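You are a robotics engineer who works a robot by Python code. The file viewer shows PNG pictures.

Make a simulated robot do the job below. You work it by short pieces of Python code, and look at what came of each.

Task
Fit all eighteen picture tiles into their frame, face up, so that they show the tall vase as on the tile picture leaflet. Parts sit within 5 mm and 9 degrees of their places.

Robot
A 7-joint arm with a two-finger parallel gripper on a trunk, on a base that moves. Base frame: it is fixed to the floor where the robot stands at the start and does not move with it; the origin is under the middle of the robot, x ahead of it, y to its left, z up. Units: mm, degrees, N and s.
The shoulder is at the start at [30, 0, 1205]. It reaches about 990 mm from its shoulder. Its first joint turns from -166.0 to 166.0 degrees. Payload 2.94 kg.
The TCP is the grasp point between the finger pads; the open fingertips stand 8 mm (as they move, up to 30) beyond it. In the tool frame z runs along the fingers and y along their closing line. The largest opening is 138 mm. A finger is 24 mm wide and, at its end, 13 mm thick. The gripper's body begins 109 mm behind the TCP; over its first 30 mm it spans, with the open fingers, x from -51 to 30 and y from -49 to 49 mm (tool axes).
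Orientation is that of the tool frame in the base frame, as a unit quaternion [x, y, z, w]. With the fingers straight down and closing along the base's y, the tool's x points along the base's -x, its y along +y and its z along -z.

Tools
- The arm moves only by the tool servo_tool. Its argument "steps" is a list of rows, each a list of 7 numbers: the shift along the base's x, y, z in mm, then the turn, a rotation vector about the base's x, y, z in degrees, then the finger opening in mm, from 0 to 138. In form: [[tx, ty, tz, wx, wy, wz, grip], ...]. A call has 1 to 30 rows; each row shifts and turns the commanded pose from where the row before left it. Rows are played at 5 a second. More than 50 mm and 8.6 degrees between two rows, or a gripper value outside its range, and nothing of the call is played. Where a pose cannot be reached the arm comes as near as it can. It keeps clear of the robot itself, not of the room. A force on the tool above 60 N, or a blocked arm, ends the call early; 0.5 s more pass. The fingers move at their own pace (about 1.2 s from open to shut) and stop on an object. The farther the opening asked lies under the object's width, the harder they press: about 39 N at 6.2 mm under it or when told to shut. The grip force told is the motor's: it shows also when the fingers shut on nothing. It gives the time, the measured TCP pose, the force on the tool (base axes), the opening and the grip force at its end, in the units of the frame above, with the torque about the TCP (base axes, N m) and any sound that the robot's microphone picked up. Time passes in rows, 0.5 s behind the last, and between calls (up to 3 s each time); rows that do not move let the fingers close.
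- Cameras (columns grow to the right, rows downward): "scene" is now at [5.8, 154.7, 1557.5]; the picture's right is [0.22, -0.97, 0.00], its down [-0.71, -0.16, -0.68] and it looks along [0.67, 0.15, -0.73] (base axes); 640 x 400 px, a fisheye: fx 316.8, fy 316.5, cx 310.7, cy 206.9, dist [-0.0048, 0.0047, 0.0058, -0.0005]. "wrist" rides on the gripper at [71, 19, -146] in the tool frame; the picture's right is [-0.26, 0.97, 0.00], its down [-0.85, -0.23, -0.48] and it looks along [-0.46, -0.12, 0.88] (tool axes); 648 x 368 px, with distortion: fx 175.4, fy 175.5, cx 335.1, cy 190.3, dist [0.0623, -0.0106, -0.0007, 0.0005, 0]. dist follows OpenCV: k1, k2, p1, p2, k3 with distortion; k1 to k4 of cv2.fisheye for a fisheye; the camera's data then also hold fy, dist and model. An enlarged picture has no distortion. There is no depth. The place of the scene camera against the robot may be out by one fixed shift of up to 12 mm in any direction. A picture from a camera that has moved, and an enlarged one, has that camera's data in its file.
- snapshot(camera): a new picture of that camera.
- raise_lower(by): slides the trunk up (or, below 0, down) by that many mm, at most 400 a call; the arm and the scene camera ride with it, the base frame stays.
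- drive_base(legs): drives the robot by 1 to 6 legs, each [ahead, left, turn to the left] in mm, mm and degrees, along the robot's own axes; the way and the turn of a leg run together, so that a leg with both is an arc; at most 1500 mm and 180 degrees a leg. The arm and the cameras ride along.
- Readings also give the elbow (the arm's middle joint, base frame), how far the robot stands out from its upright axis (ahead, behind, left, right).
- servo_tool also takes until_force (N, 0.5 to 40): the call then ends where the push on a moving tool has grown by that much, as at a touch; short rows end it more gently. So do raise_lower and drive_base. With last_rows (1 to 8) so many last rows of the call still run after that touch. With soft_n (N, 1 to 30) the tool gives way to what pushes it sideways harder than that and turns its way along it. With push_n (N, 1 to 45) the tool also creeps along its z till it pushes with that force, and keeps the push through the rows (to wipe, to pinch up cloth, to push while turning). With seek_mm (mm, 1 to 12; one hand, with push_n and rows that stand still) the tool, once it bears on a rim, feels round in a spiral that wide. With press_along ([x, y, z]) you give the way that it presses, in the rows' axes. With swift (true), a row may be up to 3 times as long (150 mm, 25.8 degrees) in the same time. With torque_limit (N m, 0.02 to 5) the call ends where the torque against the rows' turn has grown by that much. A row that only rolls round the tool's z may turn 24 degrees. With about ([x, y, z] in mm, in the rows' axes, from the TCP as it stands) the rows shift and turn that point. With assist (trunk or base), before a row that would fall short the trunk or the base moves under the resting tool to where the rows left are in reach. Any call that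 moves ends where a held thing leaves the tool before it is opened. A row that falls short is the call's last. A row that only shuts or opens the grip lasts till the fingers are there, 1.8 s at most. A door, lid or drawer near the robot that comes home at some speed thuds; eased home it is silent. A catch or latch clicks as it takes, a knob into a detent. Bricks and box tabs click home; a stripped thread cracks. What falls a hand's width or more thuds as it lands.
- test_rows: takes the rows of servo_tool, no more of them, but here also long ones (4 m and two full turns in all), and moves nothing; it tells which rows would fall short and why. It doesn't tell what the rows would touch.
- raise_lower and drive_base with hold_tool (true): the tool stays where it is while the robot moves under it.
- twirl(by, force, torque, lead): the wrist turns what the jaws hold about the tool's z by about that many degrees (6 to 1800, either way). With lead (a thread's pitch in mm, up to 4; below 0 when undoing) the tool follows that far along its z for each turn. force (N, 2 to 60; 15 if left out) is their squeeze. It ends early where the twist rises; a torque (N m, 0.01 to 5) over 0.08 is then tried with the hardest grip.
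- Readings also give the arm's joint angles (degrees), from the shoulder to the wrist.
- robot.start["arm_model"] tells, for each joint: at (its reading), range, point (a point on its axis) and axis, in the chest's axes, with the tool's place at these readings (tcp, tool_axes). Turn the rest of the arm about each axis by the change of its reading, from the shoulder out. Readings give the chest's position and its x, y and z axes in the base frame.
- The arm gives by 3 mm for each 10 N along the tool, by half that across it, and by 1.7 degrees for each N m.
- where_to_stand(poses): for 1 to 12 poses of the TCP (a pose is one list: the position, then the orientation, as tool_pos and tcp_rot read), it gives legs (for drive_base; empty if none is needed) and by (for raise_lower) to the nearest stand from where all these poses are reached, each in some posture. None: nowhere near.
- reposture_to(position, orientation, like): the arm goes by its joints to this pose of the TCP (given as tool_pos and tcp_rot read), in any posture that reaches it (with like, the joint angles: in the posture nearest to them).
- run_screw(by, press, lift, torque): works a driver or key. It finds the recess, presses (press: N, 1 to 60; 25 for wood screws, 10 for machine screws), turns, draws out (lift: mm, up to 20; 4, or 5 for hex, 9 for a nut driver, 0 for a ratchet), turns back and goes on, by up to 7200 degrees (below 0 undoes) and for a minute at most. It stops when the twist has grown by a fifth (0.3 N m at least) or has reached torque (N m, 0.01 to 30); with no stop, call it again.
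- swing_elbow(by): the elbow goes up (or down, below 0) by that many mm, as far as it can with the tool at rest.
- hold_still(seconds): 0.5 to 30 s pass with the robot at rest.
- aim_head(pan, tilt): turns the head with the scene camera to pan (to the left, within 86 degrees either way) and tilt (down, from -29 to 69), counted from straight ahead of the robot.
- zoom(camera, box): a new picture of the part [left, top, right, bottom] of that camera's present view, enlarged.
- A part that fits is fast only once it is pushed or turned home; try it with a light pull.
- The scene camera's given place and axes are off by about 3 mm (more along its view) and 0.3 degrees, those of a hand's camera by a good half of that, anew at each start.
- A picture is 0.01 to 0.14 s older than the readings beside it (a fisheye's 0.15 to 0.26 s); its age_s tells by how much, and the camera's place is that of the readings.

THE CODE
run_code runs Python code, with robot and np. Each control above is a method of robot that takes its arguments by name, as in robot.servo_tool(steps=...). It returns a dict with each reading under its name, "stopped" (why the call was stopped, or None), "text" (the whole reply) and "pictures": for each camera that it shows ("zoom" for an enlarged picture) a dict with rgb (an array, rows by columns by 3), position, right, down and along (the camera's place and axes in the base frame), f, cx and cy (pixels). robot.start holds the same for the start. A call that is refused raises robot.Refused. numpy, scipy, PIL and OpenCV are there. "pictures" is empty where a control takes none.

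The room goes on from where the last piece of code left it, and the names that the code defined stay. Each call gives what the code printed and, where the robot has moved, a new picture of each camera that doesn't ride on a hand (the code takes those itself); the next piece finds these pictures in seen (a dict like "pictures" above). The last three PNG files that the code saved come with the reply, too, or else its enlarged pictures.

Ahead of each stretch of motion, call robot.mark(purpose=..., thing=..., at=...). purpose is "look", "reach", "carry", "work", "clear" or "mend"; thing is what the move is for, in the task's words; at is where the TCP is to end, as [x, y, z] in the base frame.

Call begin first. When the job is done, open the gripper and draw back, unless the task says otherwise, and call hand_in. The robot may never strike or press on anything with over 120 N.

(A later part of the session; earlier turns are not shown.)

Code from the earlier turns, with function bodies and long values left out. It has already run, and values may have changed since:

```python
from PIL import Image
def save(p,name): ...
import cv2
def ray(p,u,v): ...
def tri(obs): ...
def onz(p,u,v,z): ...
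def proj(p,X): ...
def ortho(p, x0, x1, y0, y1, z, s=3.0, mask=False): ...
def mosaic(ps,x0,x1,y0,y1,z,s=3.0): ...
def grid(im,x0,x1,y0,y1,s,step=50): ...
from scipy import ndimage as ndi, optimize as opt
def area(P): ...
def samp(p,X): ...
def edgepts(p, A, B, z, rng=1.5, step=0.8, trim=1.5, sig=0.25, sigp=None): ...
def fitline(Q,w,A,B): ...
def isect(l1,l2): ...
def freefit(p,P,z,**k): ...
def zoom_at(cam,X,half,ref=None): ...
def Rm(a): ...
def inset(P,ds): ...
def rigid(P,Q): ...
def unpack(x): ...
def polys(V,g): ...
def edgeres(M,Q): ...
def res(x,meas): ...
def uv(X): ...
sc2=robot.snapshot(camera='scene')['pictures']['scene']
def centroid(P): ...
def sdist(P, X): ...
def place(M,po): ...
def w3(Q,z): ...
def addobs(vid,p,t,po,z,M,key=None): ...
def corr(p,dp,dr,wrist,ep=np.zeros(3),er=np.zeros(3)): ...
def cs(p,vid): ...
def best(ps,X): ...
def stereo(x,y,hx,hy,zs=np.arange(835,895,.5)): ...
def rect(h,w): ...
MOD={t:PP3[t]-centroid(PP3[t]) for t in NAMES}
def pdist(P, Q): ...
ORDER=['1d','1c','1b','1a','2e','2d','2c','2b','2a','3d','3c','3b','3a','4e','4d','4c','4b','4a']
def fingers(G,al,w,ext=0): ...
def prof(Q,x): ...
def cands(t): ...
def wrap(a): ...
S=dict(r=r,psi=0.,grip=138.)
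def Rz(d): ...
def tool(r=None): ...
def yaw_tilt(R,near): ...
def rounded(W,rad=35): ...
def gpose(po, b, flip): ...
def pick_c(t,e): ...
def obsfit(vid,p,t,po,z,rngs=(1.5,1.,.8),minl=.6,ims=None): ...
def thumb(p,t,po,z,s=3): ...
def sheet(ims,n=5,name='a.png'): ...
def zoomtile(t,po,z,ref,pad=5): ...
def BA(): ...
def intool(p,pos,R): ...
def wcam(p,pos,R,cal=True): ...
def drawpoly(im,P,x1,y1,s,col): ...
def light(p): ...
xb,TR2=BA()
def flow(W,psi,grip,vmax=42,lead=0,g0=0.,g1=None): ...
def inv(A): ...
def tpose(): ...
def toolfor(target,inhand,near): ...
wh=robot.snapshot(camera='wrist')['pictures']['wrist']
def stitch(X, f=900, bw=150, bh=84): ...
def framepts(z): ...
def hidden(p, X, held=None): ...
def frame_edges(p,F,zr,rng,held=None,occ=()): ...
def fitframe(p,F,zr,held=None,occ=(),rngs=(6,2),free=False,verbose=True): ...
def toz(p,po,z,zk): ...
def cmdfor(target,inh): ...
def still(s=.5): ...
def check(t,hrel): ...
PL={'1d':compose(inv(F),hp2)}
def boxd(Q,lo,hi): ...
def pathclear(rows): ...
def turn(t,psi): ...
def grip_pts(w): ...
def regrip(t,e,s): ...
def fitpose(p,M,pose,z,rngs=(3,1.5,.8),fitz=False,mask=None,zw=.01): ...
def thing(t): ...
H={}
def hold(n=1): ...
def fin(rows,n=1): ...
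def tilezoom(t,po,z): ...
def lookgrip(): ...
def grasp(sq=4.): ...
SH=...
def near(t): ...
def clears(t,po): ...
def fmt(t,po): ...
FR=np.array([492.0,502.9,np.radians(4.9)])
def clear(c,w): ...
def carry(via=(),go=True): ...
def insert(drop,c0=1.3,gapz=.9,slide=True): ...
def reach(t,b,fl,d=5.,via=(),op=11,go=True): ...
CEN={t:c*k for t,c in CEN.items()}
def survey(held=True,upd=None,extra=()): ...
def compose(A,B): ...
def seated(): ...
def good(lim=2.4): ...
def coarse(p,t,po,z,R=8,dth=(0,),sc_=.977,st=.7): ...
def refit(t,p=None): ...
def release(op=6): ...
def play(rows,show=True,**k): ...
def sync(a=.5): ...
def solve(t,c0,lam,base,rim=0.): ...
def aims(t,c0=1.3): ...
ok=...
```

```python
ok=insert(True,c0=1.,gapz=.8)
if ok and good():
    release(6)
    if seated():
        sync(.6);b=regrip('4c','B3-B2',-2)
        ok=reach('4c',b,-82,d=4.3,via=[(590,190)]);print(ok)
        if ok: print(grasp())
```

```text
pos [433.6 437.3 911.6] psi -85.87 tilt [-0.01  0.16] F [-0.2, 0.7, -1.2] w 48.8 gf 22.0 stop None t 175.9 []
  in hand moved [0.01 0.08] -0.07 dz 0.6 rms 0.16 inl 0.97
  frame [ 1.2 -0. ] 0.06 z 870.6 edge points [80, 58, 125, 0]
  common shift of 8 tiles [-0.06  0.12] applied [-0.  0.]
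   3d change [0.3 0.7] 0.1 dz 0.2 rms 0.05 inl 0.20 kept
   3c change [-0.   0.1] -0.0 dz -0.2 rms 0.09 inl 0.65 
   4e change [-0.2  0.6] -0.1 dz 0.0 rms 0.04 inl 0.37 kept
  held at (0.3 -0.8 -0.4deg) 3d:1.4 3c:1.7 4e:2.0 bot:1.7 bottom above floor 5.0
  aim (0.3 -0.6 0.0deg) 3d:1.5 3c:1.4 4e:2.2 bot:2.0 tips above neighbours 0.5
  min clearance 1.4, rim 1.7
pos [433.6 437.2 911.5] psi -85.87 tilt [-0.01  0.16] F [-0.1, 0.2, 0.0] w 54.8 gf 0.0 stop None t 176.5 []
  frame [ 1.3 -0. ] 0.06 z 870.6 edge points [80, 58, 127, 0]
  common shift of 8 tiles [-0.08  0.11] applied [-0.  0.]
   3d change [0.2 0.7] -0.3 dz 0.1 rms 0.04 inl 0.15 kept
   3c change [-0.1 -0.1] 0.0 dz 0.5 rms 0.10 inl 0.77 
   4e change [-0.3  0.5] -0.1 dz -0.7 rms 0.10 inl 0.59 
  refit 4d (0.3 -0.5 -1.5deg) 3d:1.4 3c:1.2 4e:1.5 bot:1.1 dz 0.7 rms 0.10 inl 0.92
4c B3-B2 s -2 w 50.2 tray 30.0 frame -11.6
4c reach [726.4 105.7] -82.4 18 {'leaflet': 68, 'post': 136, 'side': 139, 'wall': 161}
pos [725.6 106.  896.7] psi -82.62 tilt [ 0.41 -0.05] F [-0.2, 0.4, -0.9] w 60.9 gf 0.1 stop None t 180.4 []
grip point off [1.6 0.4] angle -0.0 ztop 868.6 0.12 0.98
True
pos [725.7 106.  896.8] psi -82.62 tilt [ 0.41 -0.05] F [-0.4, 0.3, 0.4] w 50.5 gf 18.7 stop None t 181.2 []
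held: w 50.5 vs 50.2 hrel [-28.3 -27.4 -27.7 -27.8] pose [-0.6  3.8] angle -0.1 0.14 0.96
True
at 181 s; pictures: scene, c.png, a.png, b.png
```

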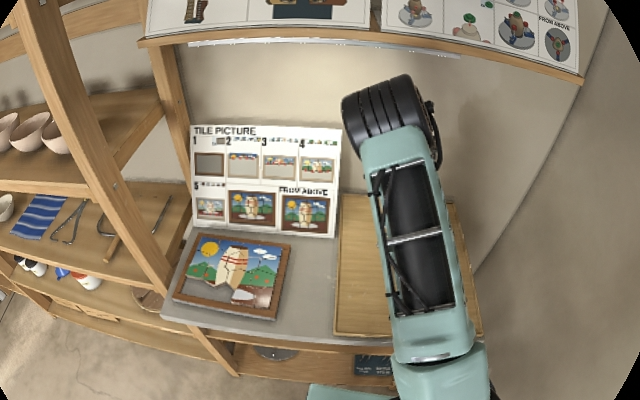

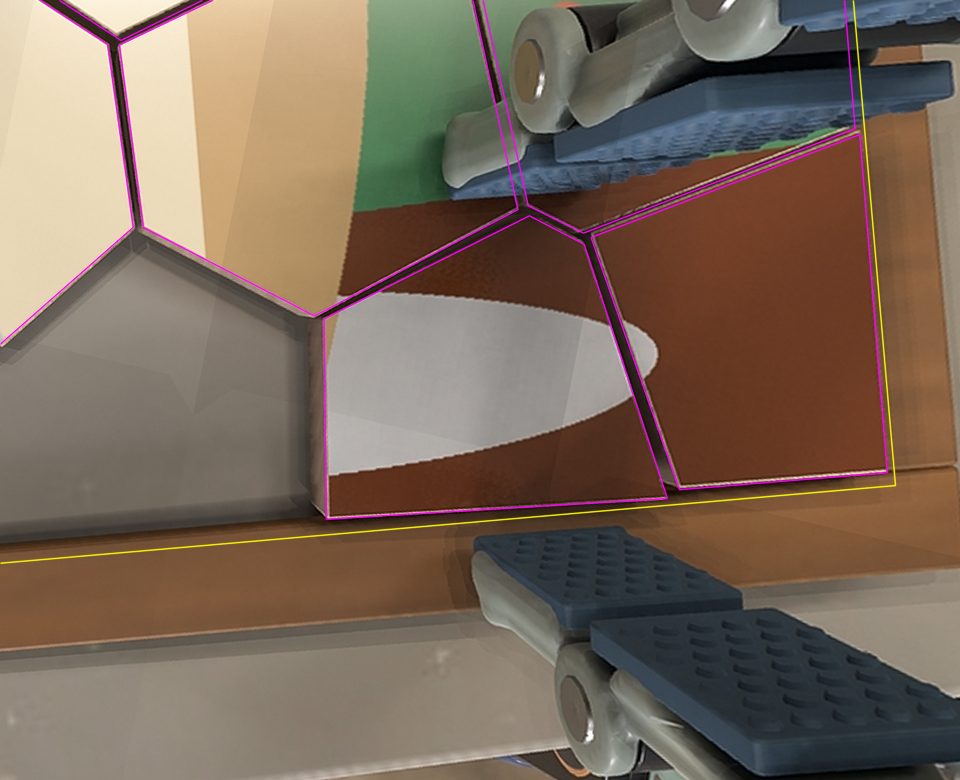

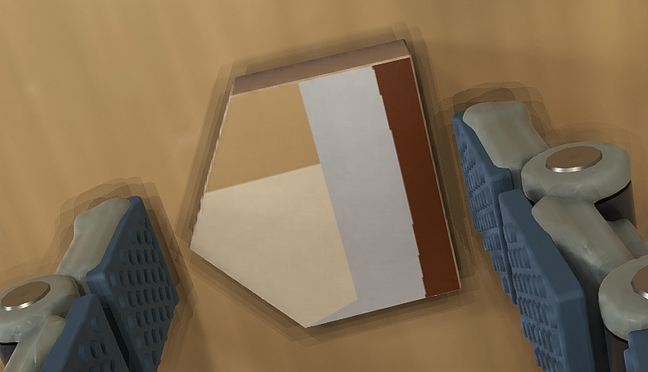

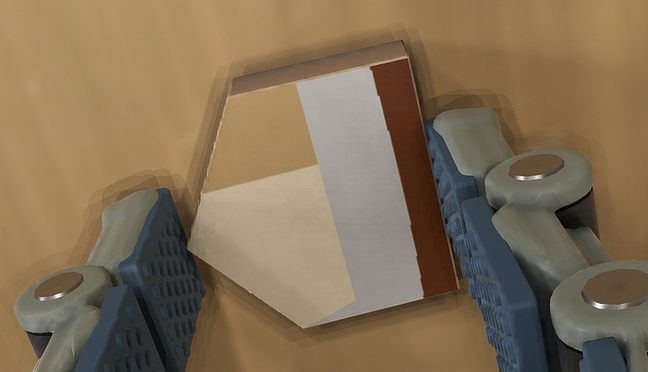

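```python
sync(.4);print(carry(via=[(580,190)]))
```

```text
4c carry [426.3 499.7] 94.7 25 {'leaflet': 68, 'post': 113, 'side': 118, 'wall': 162}
pos [426.4 500.4 925.9] psi 94.78 tilt [-0.08 -0.08] F [0.3, 0.1, -0.3] w 50.5 gf 18.9 stop None t 186.5 []
  in hand moved [ 0.21 -0.09] 0.12 dz -0.2 rms 0.11 inl 1.00
  frame [0.1 0.9] 0.11 z 870.8 edge points [112, 85, 61, 51]
  common shift of 10 tiles [-0.01 -0.14] applied [-0. -0.]
   3c change [ 0.  -0.2] 0.1 dz 0.5 rms 0.10 inl 0.81 
   3b change [ 0.4 -0.6] 0.1 dz 0.0 rms 0.03 inl 0.24 kept
   4d change [ 0.1 -0.3] 0.0 dz 1.0 rms 0.14 inl 1.00 
  held at (-1.4 1.0 -0.2deg) 3c:3.8 3b:2.4 4d:3.1 bot:0.1 bottom above floor 18.5
  entry (-0.9 0.2 -0.3deg) 3c:3.0 3b:2.4 4d:2.4 bot:0.6
  final (0.3 -0.8 0.0deg) 3c:1.3 3b:2.1 4d:1.3 bot:2.0
True
at 187 s; pictures: scene, a.png
```

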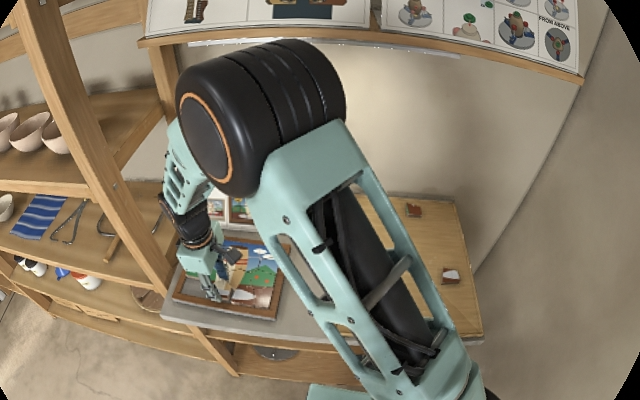

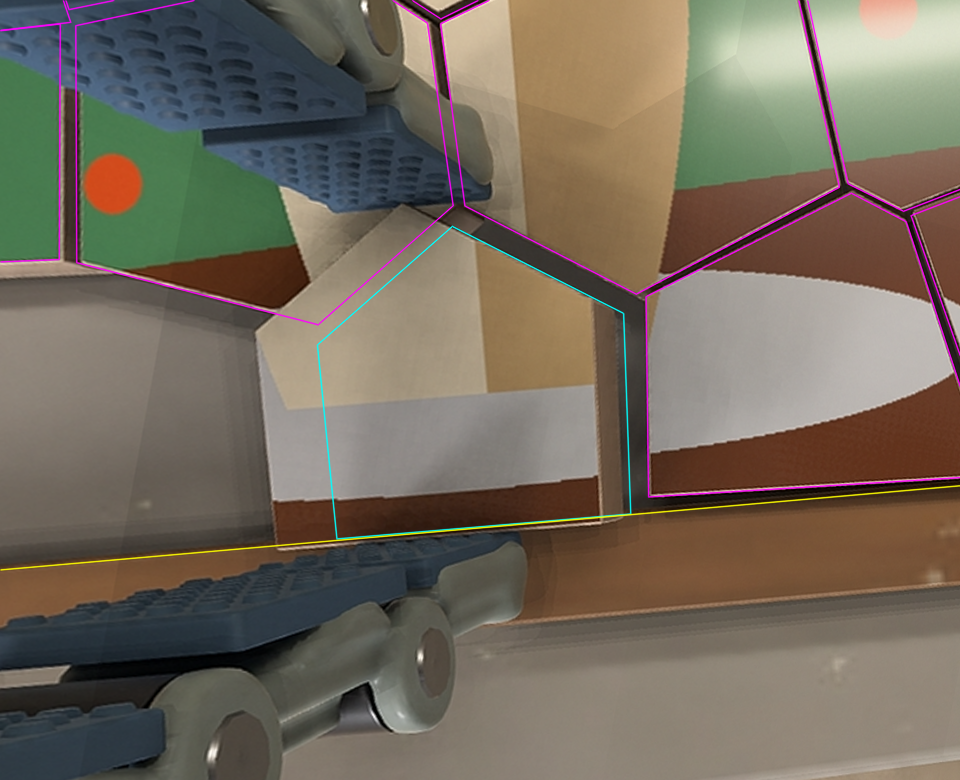

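```python
ok=insert(True,c0=1.,gapz=.8)
if ok and good():
    release(6)
    if seated():
        sync(.6);b=regrip('4b','B2-B1',-13)
        ok=reach('4b',b,102,d=4.5);print(ok)
        if ok: print(grasp())
```

```text
pos [429.3 498.4 911.9] psi 94.78 tilt [-0.08 -0.08] F [0.4, 0.7, -0.5] w 50.5 gf 18.3 stop None t 188.3 []
  in hand moved [-0.01  0.05] 0.32 dz 0.1 rms 0.14 inl 0.99
  frame [0.7 1.1] 0.08 z 870.4 edge points [117, 80, 58, 41]
  common shift of 10 tiles [-0.06 -0.03] applied [-0. -0.]
   3c change [0. 0.] 0.0 dz 0.5 rms 0.08 inl 0.65 
   3b change [ 0.3 -0.7] -0.3 dz 0.0 rms 0.12 inl 0.28 kept
   4d change [0.  0.2] -0.0 dz 1.4 rms 0.07 inl 0.81 
  held at (0.6 -1.5 0.2deg) 3c:0.7 3b:2.3 4d:0.4 bot:2.1 bottom above floor 4.9
  aim (0.3 -0.8 0.0deg) 3c:1.3 3b:2.1 4d:1.2 bot:2.0 tips above neighbours 1.0
  min clearance 0.4, rim 2.1
pos [429.3 498.3 911.8] psi 95.11 tilt [-0.32 -0.18] F [-0.2, -1.1, 0.0] w 56.4 gf 0.0 stop None t 188.9 []
  frame [0.8 0.5] -0.05 z 870.6 edge points [117, 79, 57, 42]
  common shift of 10 tiles [-0.06  0.09] applied [-0.  0.]
   3c change [0.  0.2] -0.0 dz 0.5 rms 0.07 inl 0.80 
   3b change [ 0.4 -0.8] -0.1 dz 0.7 rms 0.13 inl 0.42 kept
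   4d change [-0.1  0.2] -0.2 dz 1.3 rms 0.15 inl 0.96 
  refit 4c (0.1 -1.6 0.2deg) 3c:1.0 3b:2.7 4d:0.1 bot:1.6 dz -1.6 rms 0.10 inl 0.76
4b B2-B1 s -13 w 46.0 tray 30.0 frame -13.0
4b reach [599.5 -49.4] 102.4 20 {'leaflet': 135, 'post': 115, 'side': 119, 'wall': 308}
pos [598.  -51.2 897.6] psi 102.09 tilt [-0.14 -0.18] F [-0.8, 0.3, -0.2] w 56.4 gf 0.1 stop None t 193.1 []
grip point off [ 1.2 -0.9] angle 0.2 ztop 870.3 0.17 0.96
True
pos [597.4 -50.4 896.4] psi 102.50 tilt [-0.14 -0.18] F [-0.2, 0.1, 0.2] w 46.5 gf 18.8 stop None t 194.2 []
held: w 46.5 vs 46.0 hrel [-27.9 -27.2 -26.4 -27. ] pose [-12.5   4.1] angle 0.4 0.17 0.93
True
at 194 s; pictures: scene, c.png, a.png, b.png
```

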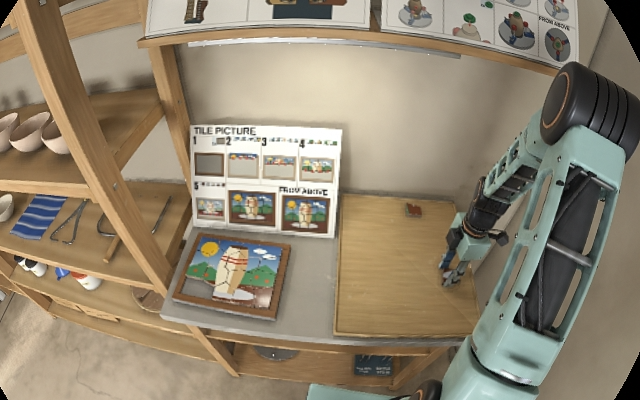

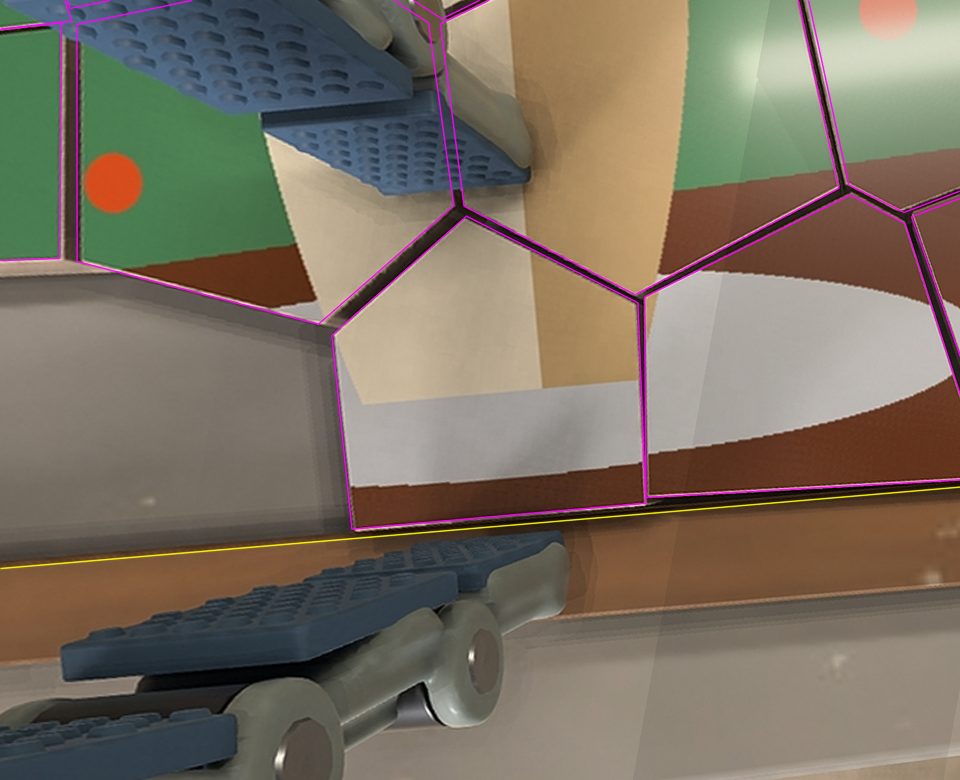

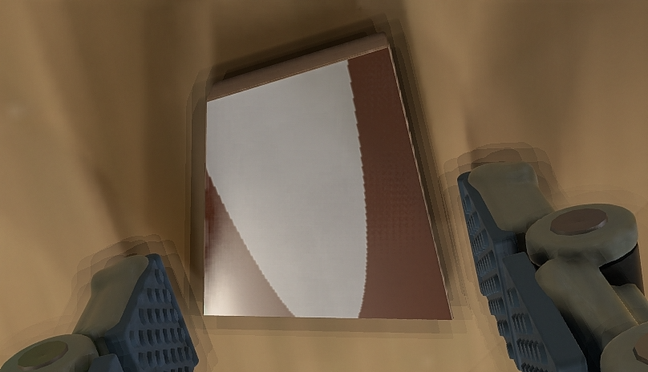

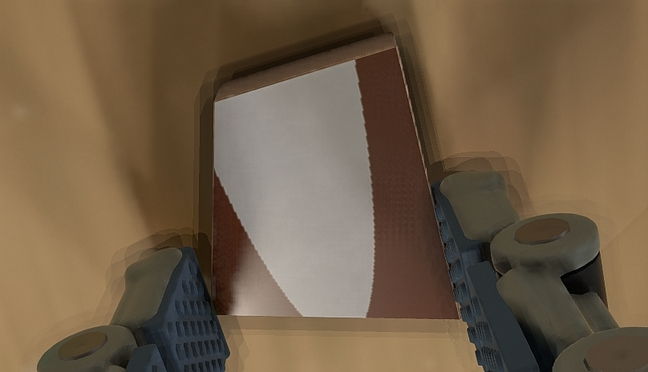

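```python
SH['4b']=(.35,-1.5);sync(.4);print(carry())
```

```text
4b carry [419.6 561.8] 94.4 21 {'leaflet': 140, 'post': 50, 'side': 56, 'wall': 308}
pos [420.4 563.1 924.3] psi 94.30 tilt [-0.17  0.16] F [-0.4, -1.2, -0.2] w 46.5 gf 18.6 stop None t 198.7 []
  in hand moved [-0.   -0.17] 0.04 dz -0.6 rms 0.09 inl 0.98
  frame [1.2 0.7] 0.06 z 871.1 edge points [129, 0, 62, 55]
  common shift of 11 tiles [-0.14  0.23] applied [-0.  0.]
   3b change [-0.2 -0.2] 0.5 dz -1.2 rms 0.10 inl 0.78 
   3a change [-0.1  0. ] 0.1 dz 0.0 rms 0.00 inl 0.12 kept
   4c change [-0.4  0.3] 0.3 dz 0.0 rms 0.17 inl 0.91 
  held at (-1.1 0.2 -0.2deg) 3b:3.2 3a:4.0 4c:3.2 bot:0.4 bottom above floor 17.3
  entry (-0.5 -0.4 0.4deg) 3b:2.6 3a:3.5 4c:2.6 bot:0.9
  final (0.3 -1.5 0.0deg) 3b:1.4 3a:3.9 4c:1.5 bot:1.9
True
at 199 s; pictures: scene, a.png
```

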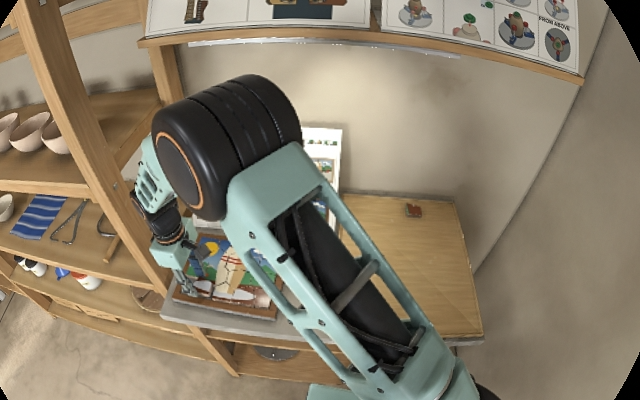

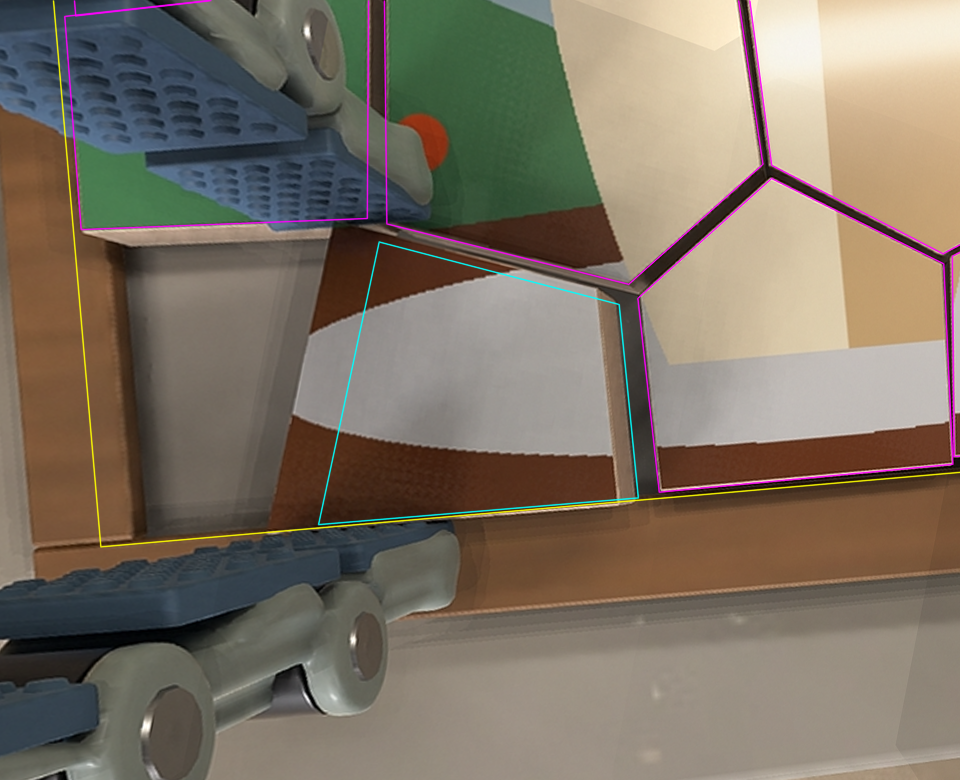

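```python
ok=insert(True,c0=1.,gapz=.8)
if ok and good(2.8):
    release(6)
    if seated():
        sync(.6);b=regrip('4a','n-B1',14)
        ok=reach('4a',b,81,d=4.5,via=[(600,180)]);print(ok)
        if ok: print(grasp())
```

```text
pos [421.9 560.5 913.1] psi 94.46 tilt [-0.08  0.08] F [-0.5, -0.4, -1.0] w 46.5 gf 18.8 stop None t 200.6 []
  in hand moved [-0.12  0.02] -0.61 dz 1.0 rms 0.16 inl 0.98
  frame [ 0.3 -0.4] -0.07 z 870.8 edge points [127, 0, 58, 51]
  common shift of 10 tiles [ 0.07 -0.11] applied [ 0. -0.]
   3b change [ 0.  -0.1] -0.0 dz -0.0 rms 0.05 inl 0.59 
   3a change [ 0. -0.] 0.3 dz 0.0 rms 0.00 inl 0.17 kept
   4c change [ 0.1 -0.1] -0.2 dz 1.0 rms 0.06 inl 0.82 
  held at (1.0 -1.7 -0.5deg) 3b:0.5 3a:4.1 4c:1.3 bot:2.4 bottom above floor 6.4
  aim (0.3 -1.5 0.0deg) 3b:1.4 3a:3.9 4c:1.7 bot:1.9 tips above neighbours 1.8
  min clearance 0.5, rim 2.4
pos [421.7 560.5 913.2] psi 94.46 tilt [-0.08  0.08] F [-0.5, -0.4, -0.2] w 52.4 gf 0.1 stop None t 201.1 []
  frame [ 0.3 -0.4] -0.04 z 870.9 edge points [127, 0, 57, 53]
  common shift of 11 tiles [ 0.06 -0.13] applied [ 0. -0.]
   3b change [ 0.1 -0.1] -0.0 dz -0.6 rms 0.06 inl 0.79 
   3a change [-0.  -0.1] 0.0 dz -0.0 rms 0.00 inl 0.24 kept
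   4c change [-0.  -0.2] 0.2 dz 0.4 rms 0.17 inl 0.98 
  refit 4b (0.5 0.1 2.0deg) 3b:1.6 3a:3.0 4c:3.0 bot:1.1 dz 1.1 rms 0.13 inl 0.81
4a n-B1 s 14 w 45.9 tray 30.0 frame -11.4
4a reach [818.7  59.2] 80.7 23 {'leaflet': 82, 'post': 52, 'side': 57, 'wall': 69}
pos [818.5  59.6 896.7] psi 80.59 tilt [-0.26 -0.22] F [0.4, -0.5, 0.4] w 56.6 gf 0.1 stop None t 206.0 []
grip point off [ 0.5 -0.6] angle -0.1 ztop 869.5 0.06 1.0
True
pos [818.6  59.5 896.7] psi 80.59 tilt [-0.26 -0.22] F [1.0, -0.3, 0.6] w 46.1 gf 22.2 stop None t 206.6 []
held: w 46.1 vs 45.9 hrel [-28.2 -27.2 -26.7 -26.9] pose [-13.7  -3.3] angle -0.1 0.09 1.0
True
at 207 s; pictures: scene, c.png, a.png, b.png
```

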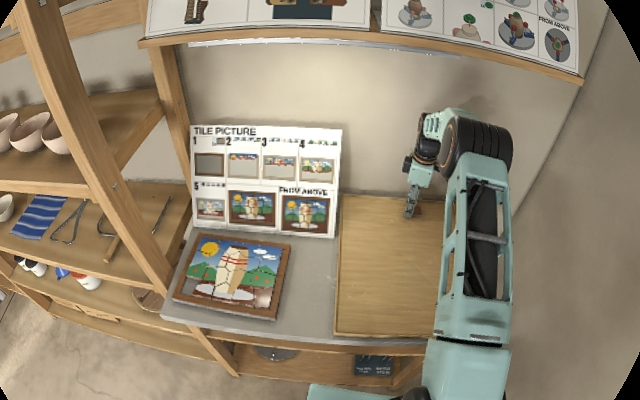

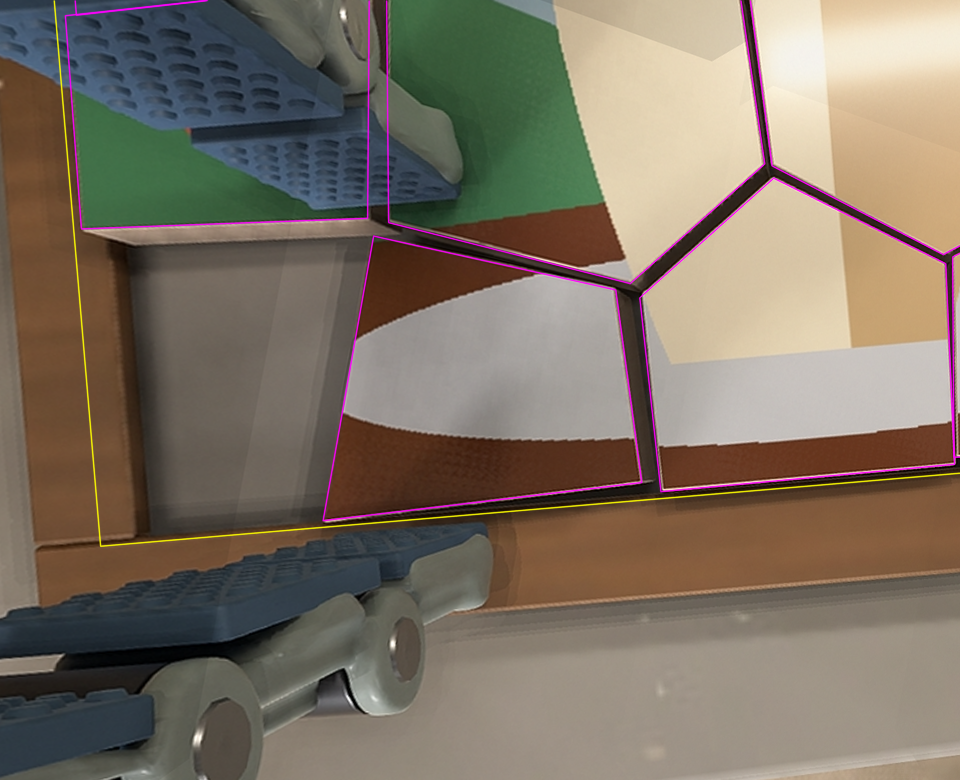

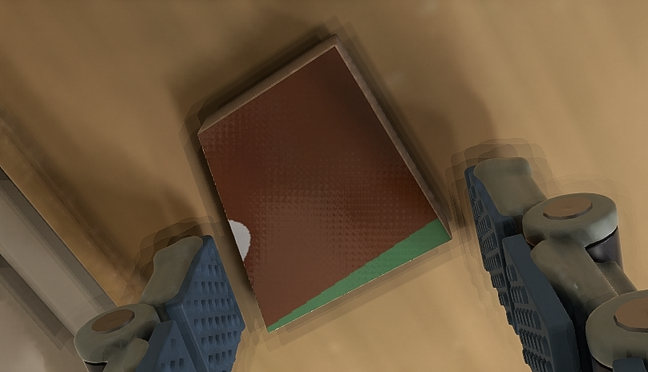

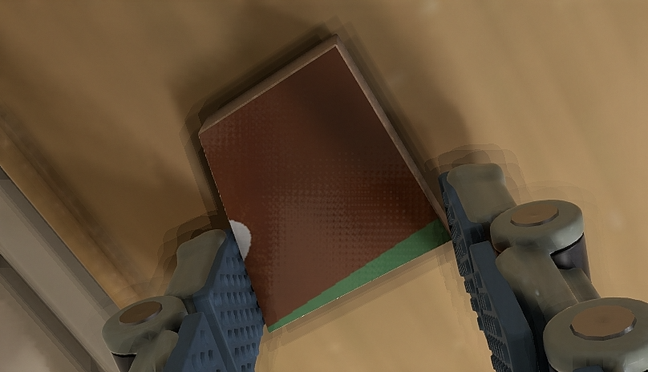

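```python
sync(.4);print(carry(via=[(600,170)]));print([fmt('4a',a) for a in aims('4a',.3)])
```

```text
4a carry [434.1 593.4] -11.4 23 {'leaflet': 102, 'post': 20, 'side': 22, 'wall': 69}
pos [433.7 593.1 924.8] psi -11.48 tilt [-0.08  0.35] F [-0.2, 0.3, -0.7] w 46.1 gf 21.1 stop None t 211.4 []
  in hand moved [-0.41  0.32] 0.1 dz 0.6 rms 0.15 inl 0.98
  frame [ 1.3 -1.4] -0.09 z 871.2 edge points [0, 46, 139, 28]
  common shift of 4 tiles [0.09 0.29] applied [0. 0.]
   3b change [-0.4  0.2] 0.2 dz 0.0 rms 0.03 inl 0.28 kept
   3a change [-0.3 -0.1] -0.1 dz 0.0 rms 0.03 inl 0.37 kept
   4b change [-0.   0.4] 0.3 dz 0.0 rms 0.04 inl 0.41 kept
  held at (-1.8 1.4 0.6deg) 3b:4.7 3a:4.4 4b:1.8 bot:-0.4 left:0.0 bottom above floor 17.6
  entry (0.1 1.2 0.5deg) 3b:4.6 3a:2.5 4b:2.1 bot:1.6 left:0.2
  final (0.8 -0.1 0.4deg) 3b:3.3 3a:1.7 4b:1.0 bot:2.4 left:1.5
True
['(-0.0 1.2 0.6deg) 3b:4.5 3a:2.5 4b:2.1 bot:1.5 left:0.2', '(0.4 -0.5 -0.0deg) 3b:2.7 3a:2.4 4b:0.3 bot:2.0 left:2.1']
at 211 s; pictures: scene, a.png
```

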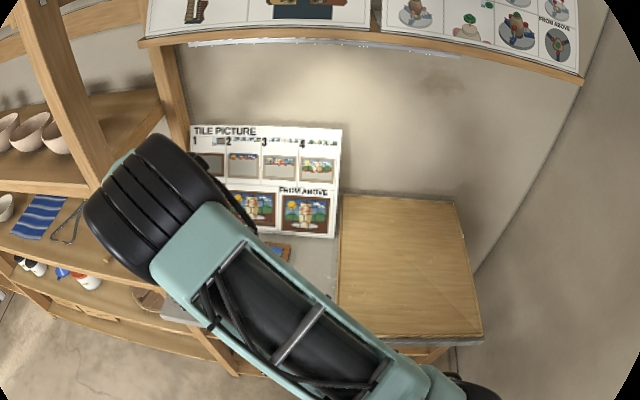

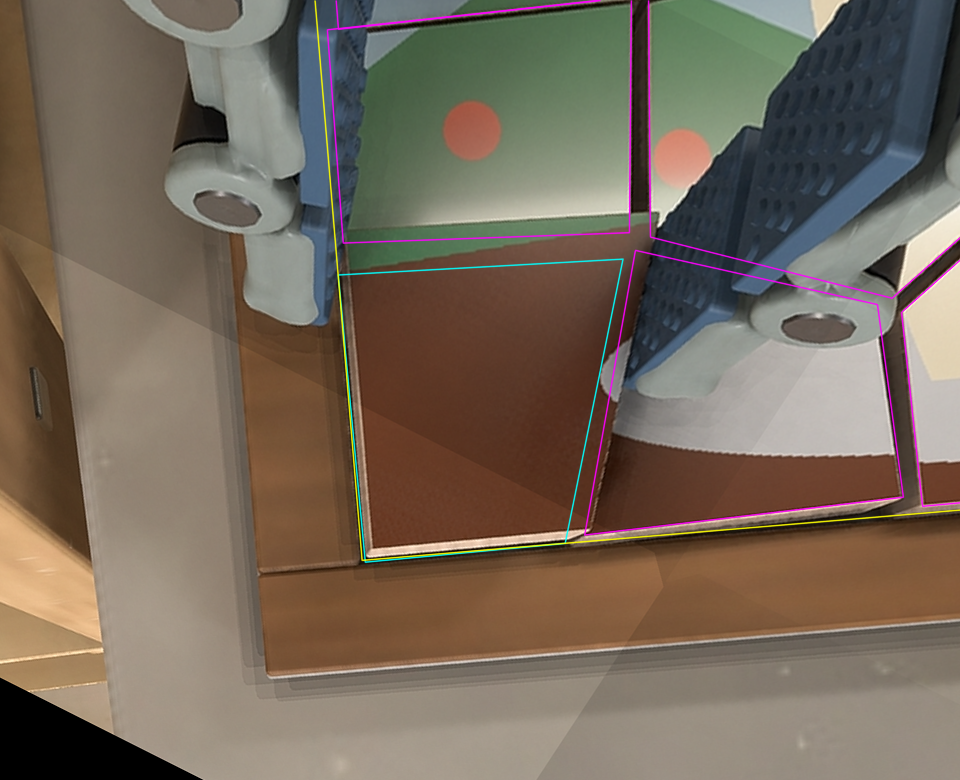

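```python
PL['4b'][1]+=.3;SH['4a']=(.4,-.6)
ok=insert(True,c0=0.,gapz=.8);print(ok,good())
```

```text
pos [436.3 592.4 911.9] psi -11.71 tilt [-0.2   0.25] F [0.7, 0.4, -0.4] w 46.1 gf 21.1 stop None t 213.2 []
  in hand moved [ 0.08 -0.05] 0.08 dz 0.8 rms 0.15 inl 0.98
  frame [ 0.7 -0.8] 0.1 z 871.8 edge points [0, 39, 154, 28]
  common shift of 4 tiles [0.04 0.31] applied [0. 0.]
   3b change [-0.5  0.3] 0.1 dz 0.0 rms 0.04 inl 0.26 kept
   3a change [-0.6  0. ] 0.2 dz 0.0 rms 0.03 inl 0.38 kept
   4b change [-0.   0.3] 0.3 dz -0.0 rms 0.04 inl 0.43 kept
  held at (1.6 -0.0 0.2deg) 3b:3.3 3a:1.0 4b:0.9 bot:3.2 left:1.5 bottom above floor 4.1
  aim (0.4 -0.5 0.0deg) 3b:2.6 3a:2.3 4b:-0.0 bot:2.1 left:2.1 tips above neighbours -0.4
  min clearance 0.9, rim 1.5
True True
at 213 s; pictures: scene, a.png
```

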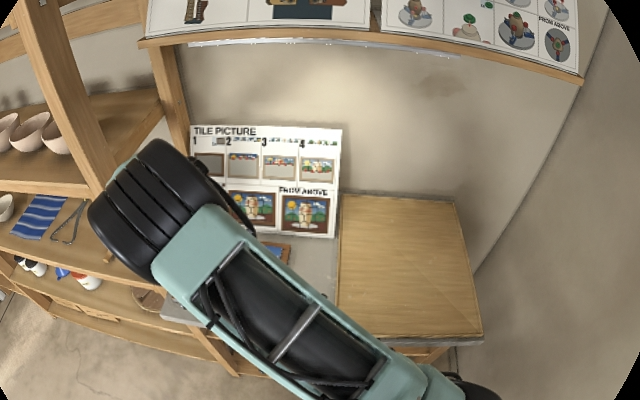

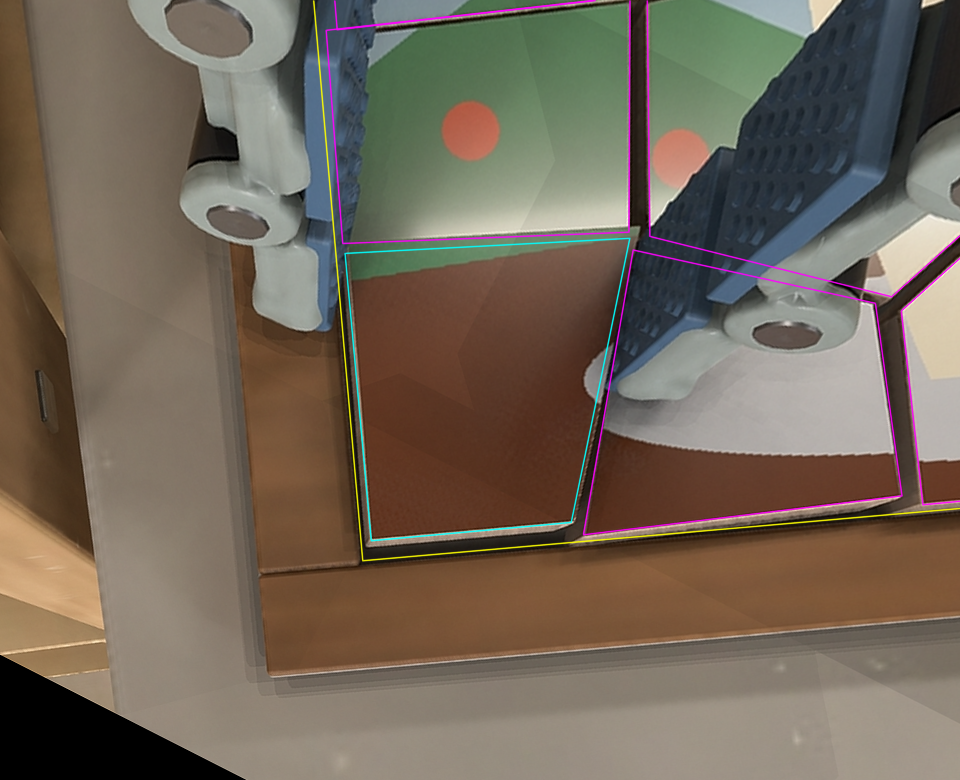

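```python
release(6);print(seated())
```

```text
pos [436.2 591.5 911.9] psi -11.71 tilt [-0.09  0.24] F [0.8, -0.1, -0.1] w 52.0 gf 0.1 stop None t 213.8 []
  frame [ 1.7 -1.5] 0.08 z 871.3 edge points [0, 38, 152, 27]
  common shift of 6 tiles [-0.04  0.12] applied [-0.  0.]
   3b change [-0.4  0.1] 0.2 dz 0.0 rms 0.05 inl 0.31 kept
   3a change [-0.4 -0.2] 0.4 dz 0.0 rms 0.05 inl 0.66 
   4b change [-0.  0.] 0.1 dz 0.0 rms 0.05 inl 0.62 
  refit 4a (0.4 0.2 0.2deg) 3b:3.5 3a:2.0 4b:0.7 bot:2.0 left:1.3 dz 0.8 rms 0.12 inl 0.80
True
at 214 s; pictures: scene, a.png, c.png
```

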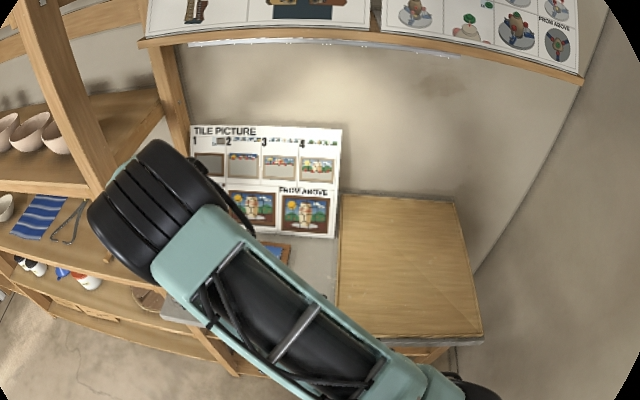

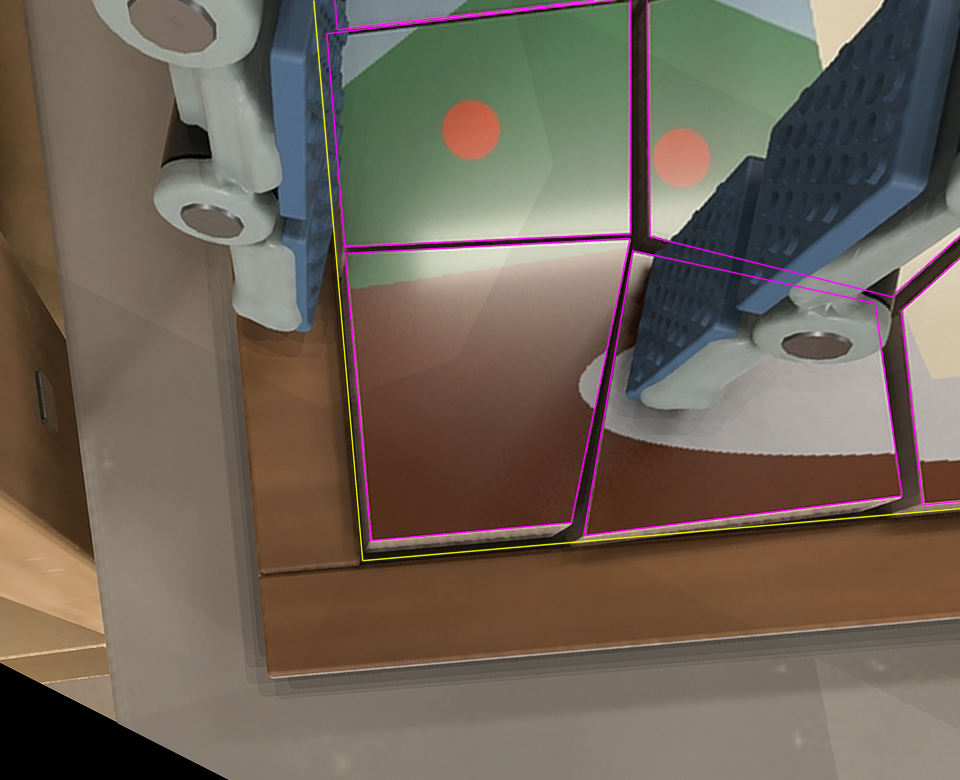

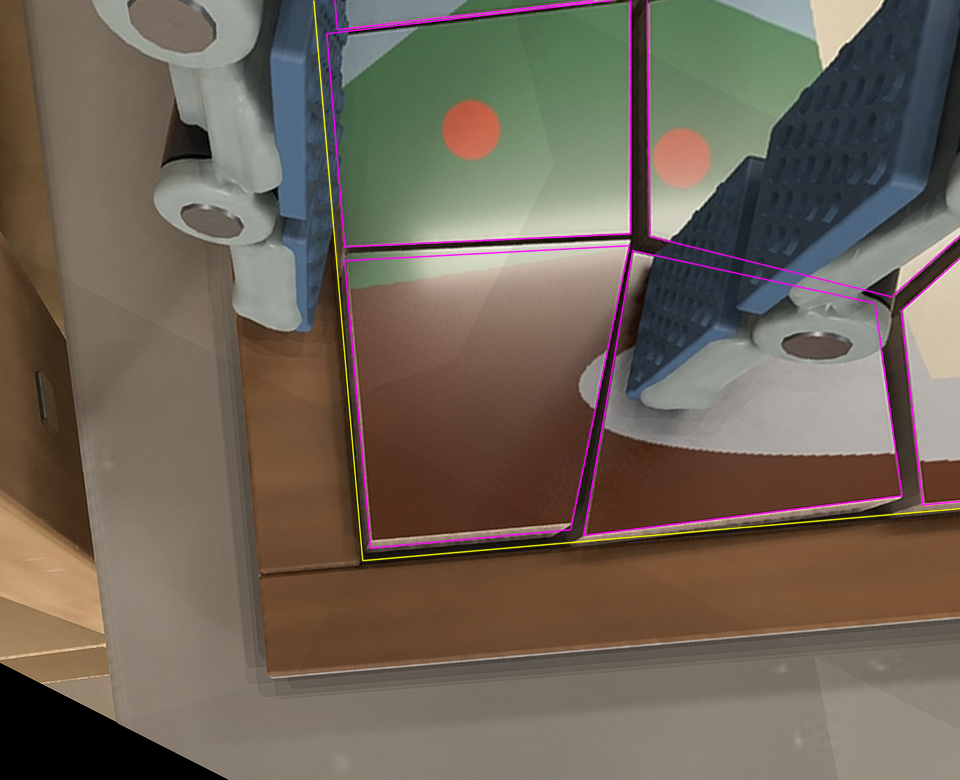

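```python
PL['4a']=H['cur'].copy();sync(.6);c=S['cmd']
rows=fin(flow([[c[0],c[1],950],[440,430,1010],[450,120,1070]],0,138,lead=20,g0=110,g1=380))
pc=pathclear(rows);print(len(rows),pc,robot.test_rows(steps=[[float(x) for x in w] for w in rows])['text'])
if min(pc.values())>10:
    robot.mark(purpose='clear',thing='picture tiles',at=[450,120,1070]);r=play(rows)
    sc3=robot.snapshot(camera='scene')['pictures']['scene']
    zf3=zoom_at('scene',[495,510,872],66,sc3);save(zf3,'b.png')
    Z3=[zoom_at('scene',[x,y,875],27,sc3) for x in (425,495,565) for y in (400,470,540,610)]
    Z3c=[corr(p,xb[2:5],xb[5:8],False) for p in Z3]
    Image.fromarray(mosaic(Z3c,370,620,345,660,880.5,3.6)).save('a.png')
```

```text
17 {'leaflet': 172, 'post': 22, 'side': 25, 'wall': 379} every row is in reach
pos [ 450.2  119.6 1068.9] psi -0.11 tilt [-0.11  0.11] F [-0.8, -0.1, -0.4] w 138.0 gf 0.0 stop None t 218.1 []
at 218 s; pictures: scene, b.png, a.png
```

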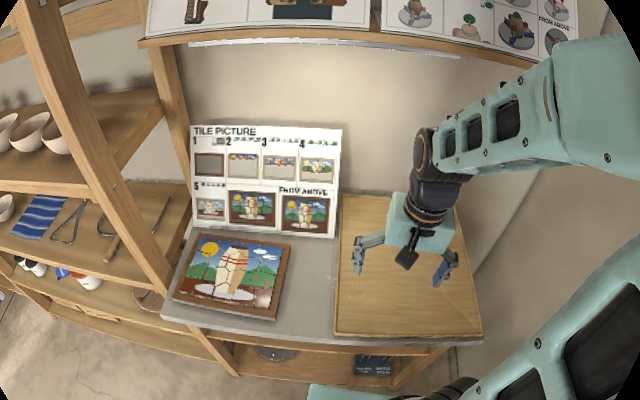

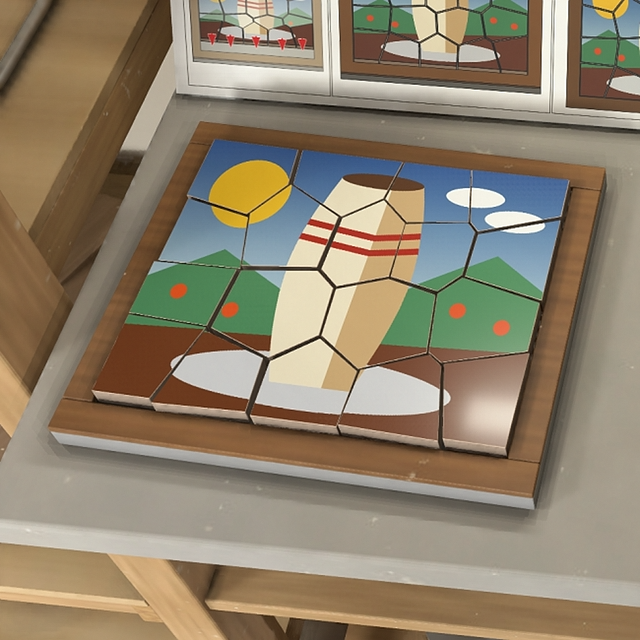

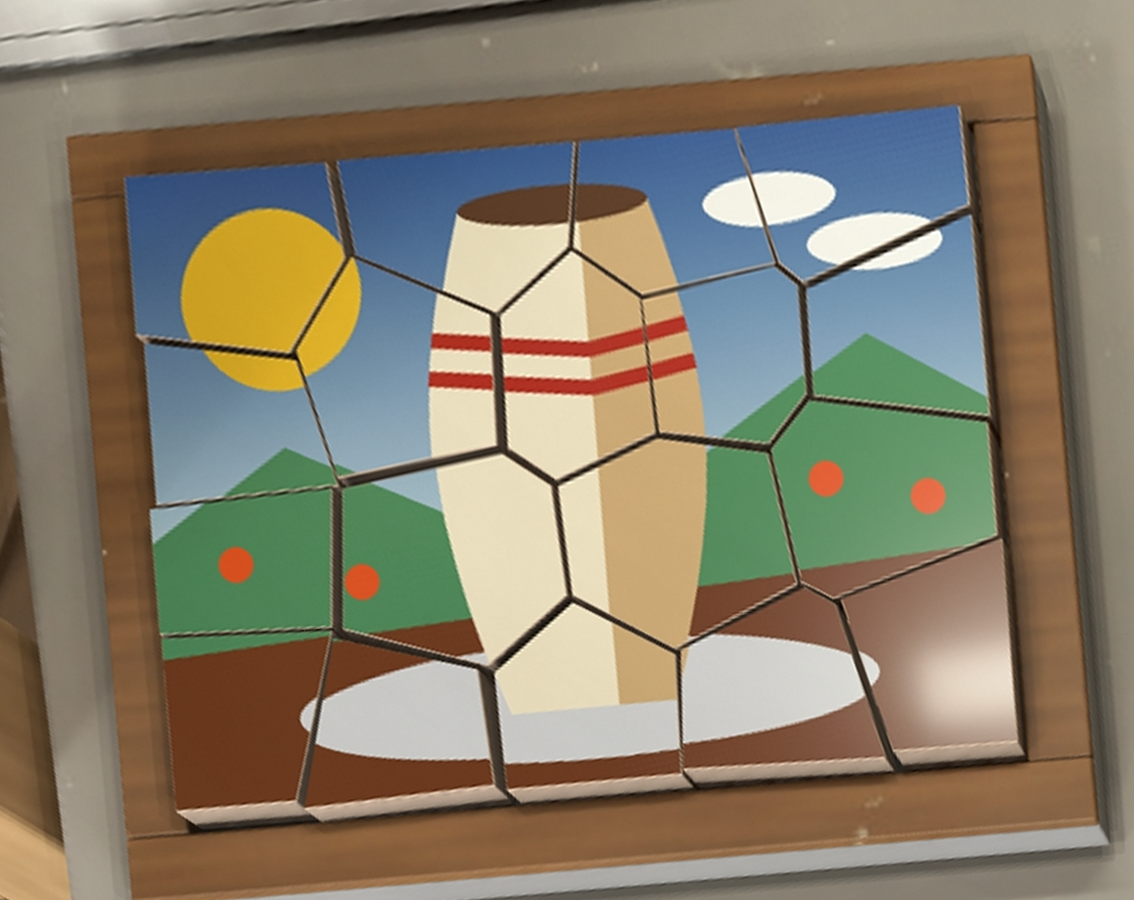

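```python
res_={}
for t in ORDER:
    g0=compose(FR+[0,1,0],PL[t]);p=corr(zoom_at('scene',[g0[0]+4,g0[1]+8,876],26,sc3),xb[2:5],xb[5:8],False)
    po,s=coarse(p,t,g0,880.5,R=3.5,dth=(-1,0,1),st=.4);po,z,rms,inl=fitpose(p,MOD[t],po,880.5,rngs=(.7,.5));res_[t]=po
A_=np.array([PL[t][:2] for t in ORDER]);B_=np.array([res_[t][:2] for t in ORDER]);th,tr=rigid(A_,B_);Ff=np.r_[tr,th];print(Ff[:2].round(1),np.degrees(th).round(2))
for t in ORDER:
    q=compose(inv(Ff),res_[t]);print(t,'scene: off %.1f mm %.1f deg'%(np.linalg.norm(q[:2]-CEN[t]),np.degrees(q[2])),'| wrist: off %.1f mm %.1f deg'%(np.linalg.norm(PL[t][:2]-CEN[t]),np.degrees(PL[t][2])))
px=proj(wcam(wh,*tool()),framepts(875));print(px.min(0),px.max(0))
zw=robot.zoom(camera='wrist',box=[float(px[:,0].min()),float(max(0,px[:,1].min())),648.,float(px[:,1].max())])['pictures']['zoom']
Image.fromarray(cv2.resize(zw['rgb'],None,fx=2,fy=2,interpolation=cv2.INTER_CUBIC)).save('a.png')
Image.fromarray(np.hstack([sc2['rgb'],sc3['rgb']])).save('b.png')
```

```text
[491.8 502. ] 4.96
1d scene: off 0.3 mm 0.7 deg | wrist: off 0.5 mm 0.9 deg
1c scene: off 0.9 mm 0.6 deg | wrist: off 1.2 mm 0.2 deg
1b scene: off 1.8 mm -0.4 deg | wrist: off 1.0 mm -0.3 deg
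1a scene: off 0.6 mm -0.4 deg | wrist: off 0.3 mm -0.6 deg
2e scene: off 0.5 mm 0.3 deg | wrist: off 0.7 mm 0.2 deg
2d scene: off 0.2 mm 0.6 deg | wrist: off 0.7 mm 1.0 deg
2c scene: off 1.8 mm -0.8 deg | wrist: off 1.8 mm 0.1 deg
2b scene: off 1.2 mm -0.3 deg | wrist: off 1.4 mm -0.6 deg
2a scene: off 2.3 mm -0.4 deg | wrist: off 2.0 mm -0.3 deg
3d scene: off 0.5 mm -0.2 deg | wrist: off 0.3 mm -0.3 deg
3c scene: off 0.4 mm -0.6 deg | wrist: off 0.5 mm -0.4 deg
3b scene: off 1.0 mm 0.4 deg | wrist: off 1.2 mm 0.4 deg
3a scene: off 1.1 mm -0.4 deg | wrist: off 0.9 mm -0.2 deg
4e scene: off 1.8 mm -0.5 deg | wrist: off 0.8 mm -0.3 deg
4d scene: off 0.8 mm -1.6 deg | wrist: off 0.7 mm -1.6 deg
4c scene: off 1.4 mm 0.4 deg | wrist: off 1.6 mm 0.5 deg
4b scene: off 0.7 mm 2.2 deg | wrist: off 0.6 mm 2.1 deg
4a scene: off 1.9 mm 0.1 deg | wrist: off 1.6 mm 0.2 deg
[473.86031934 -27.41472568] [700.57231379 182.56870373]
at 218 s; pictures: a.png, b.png
```

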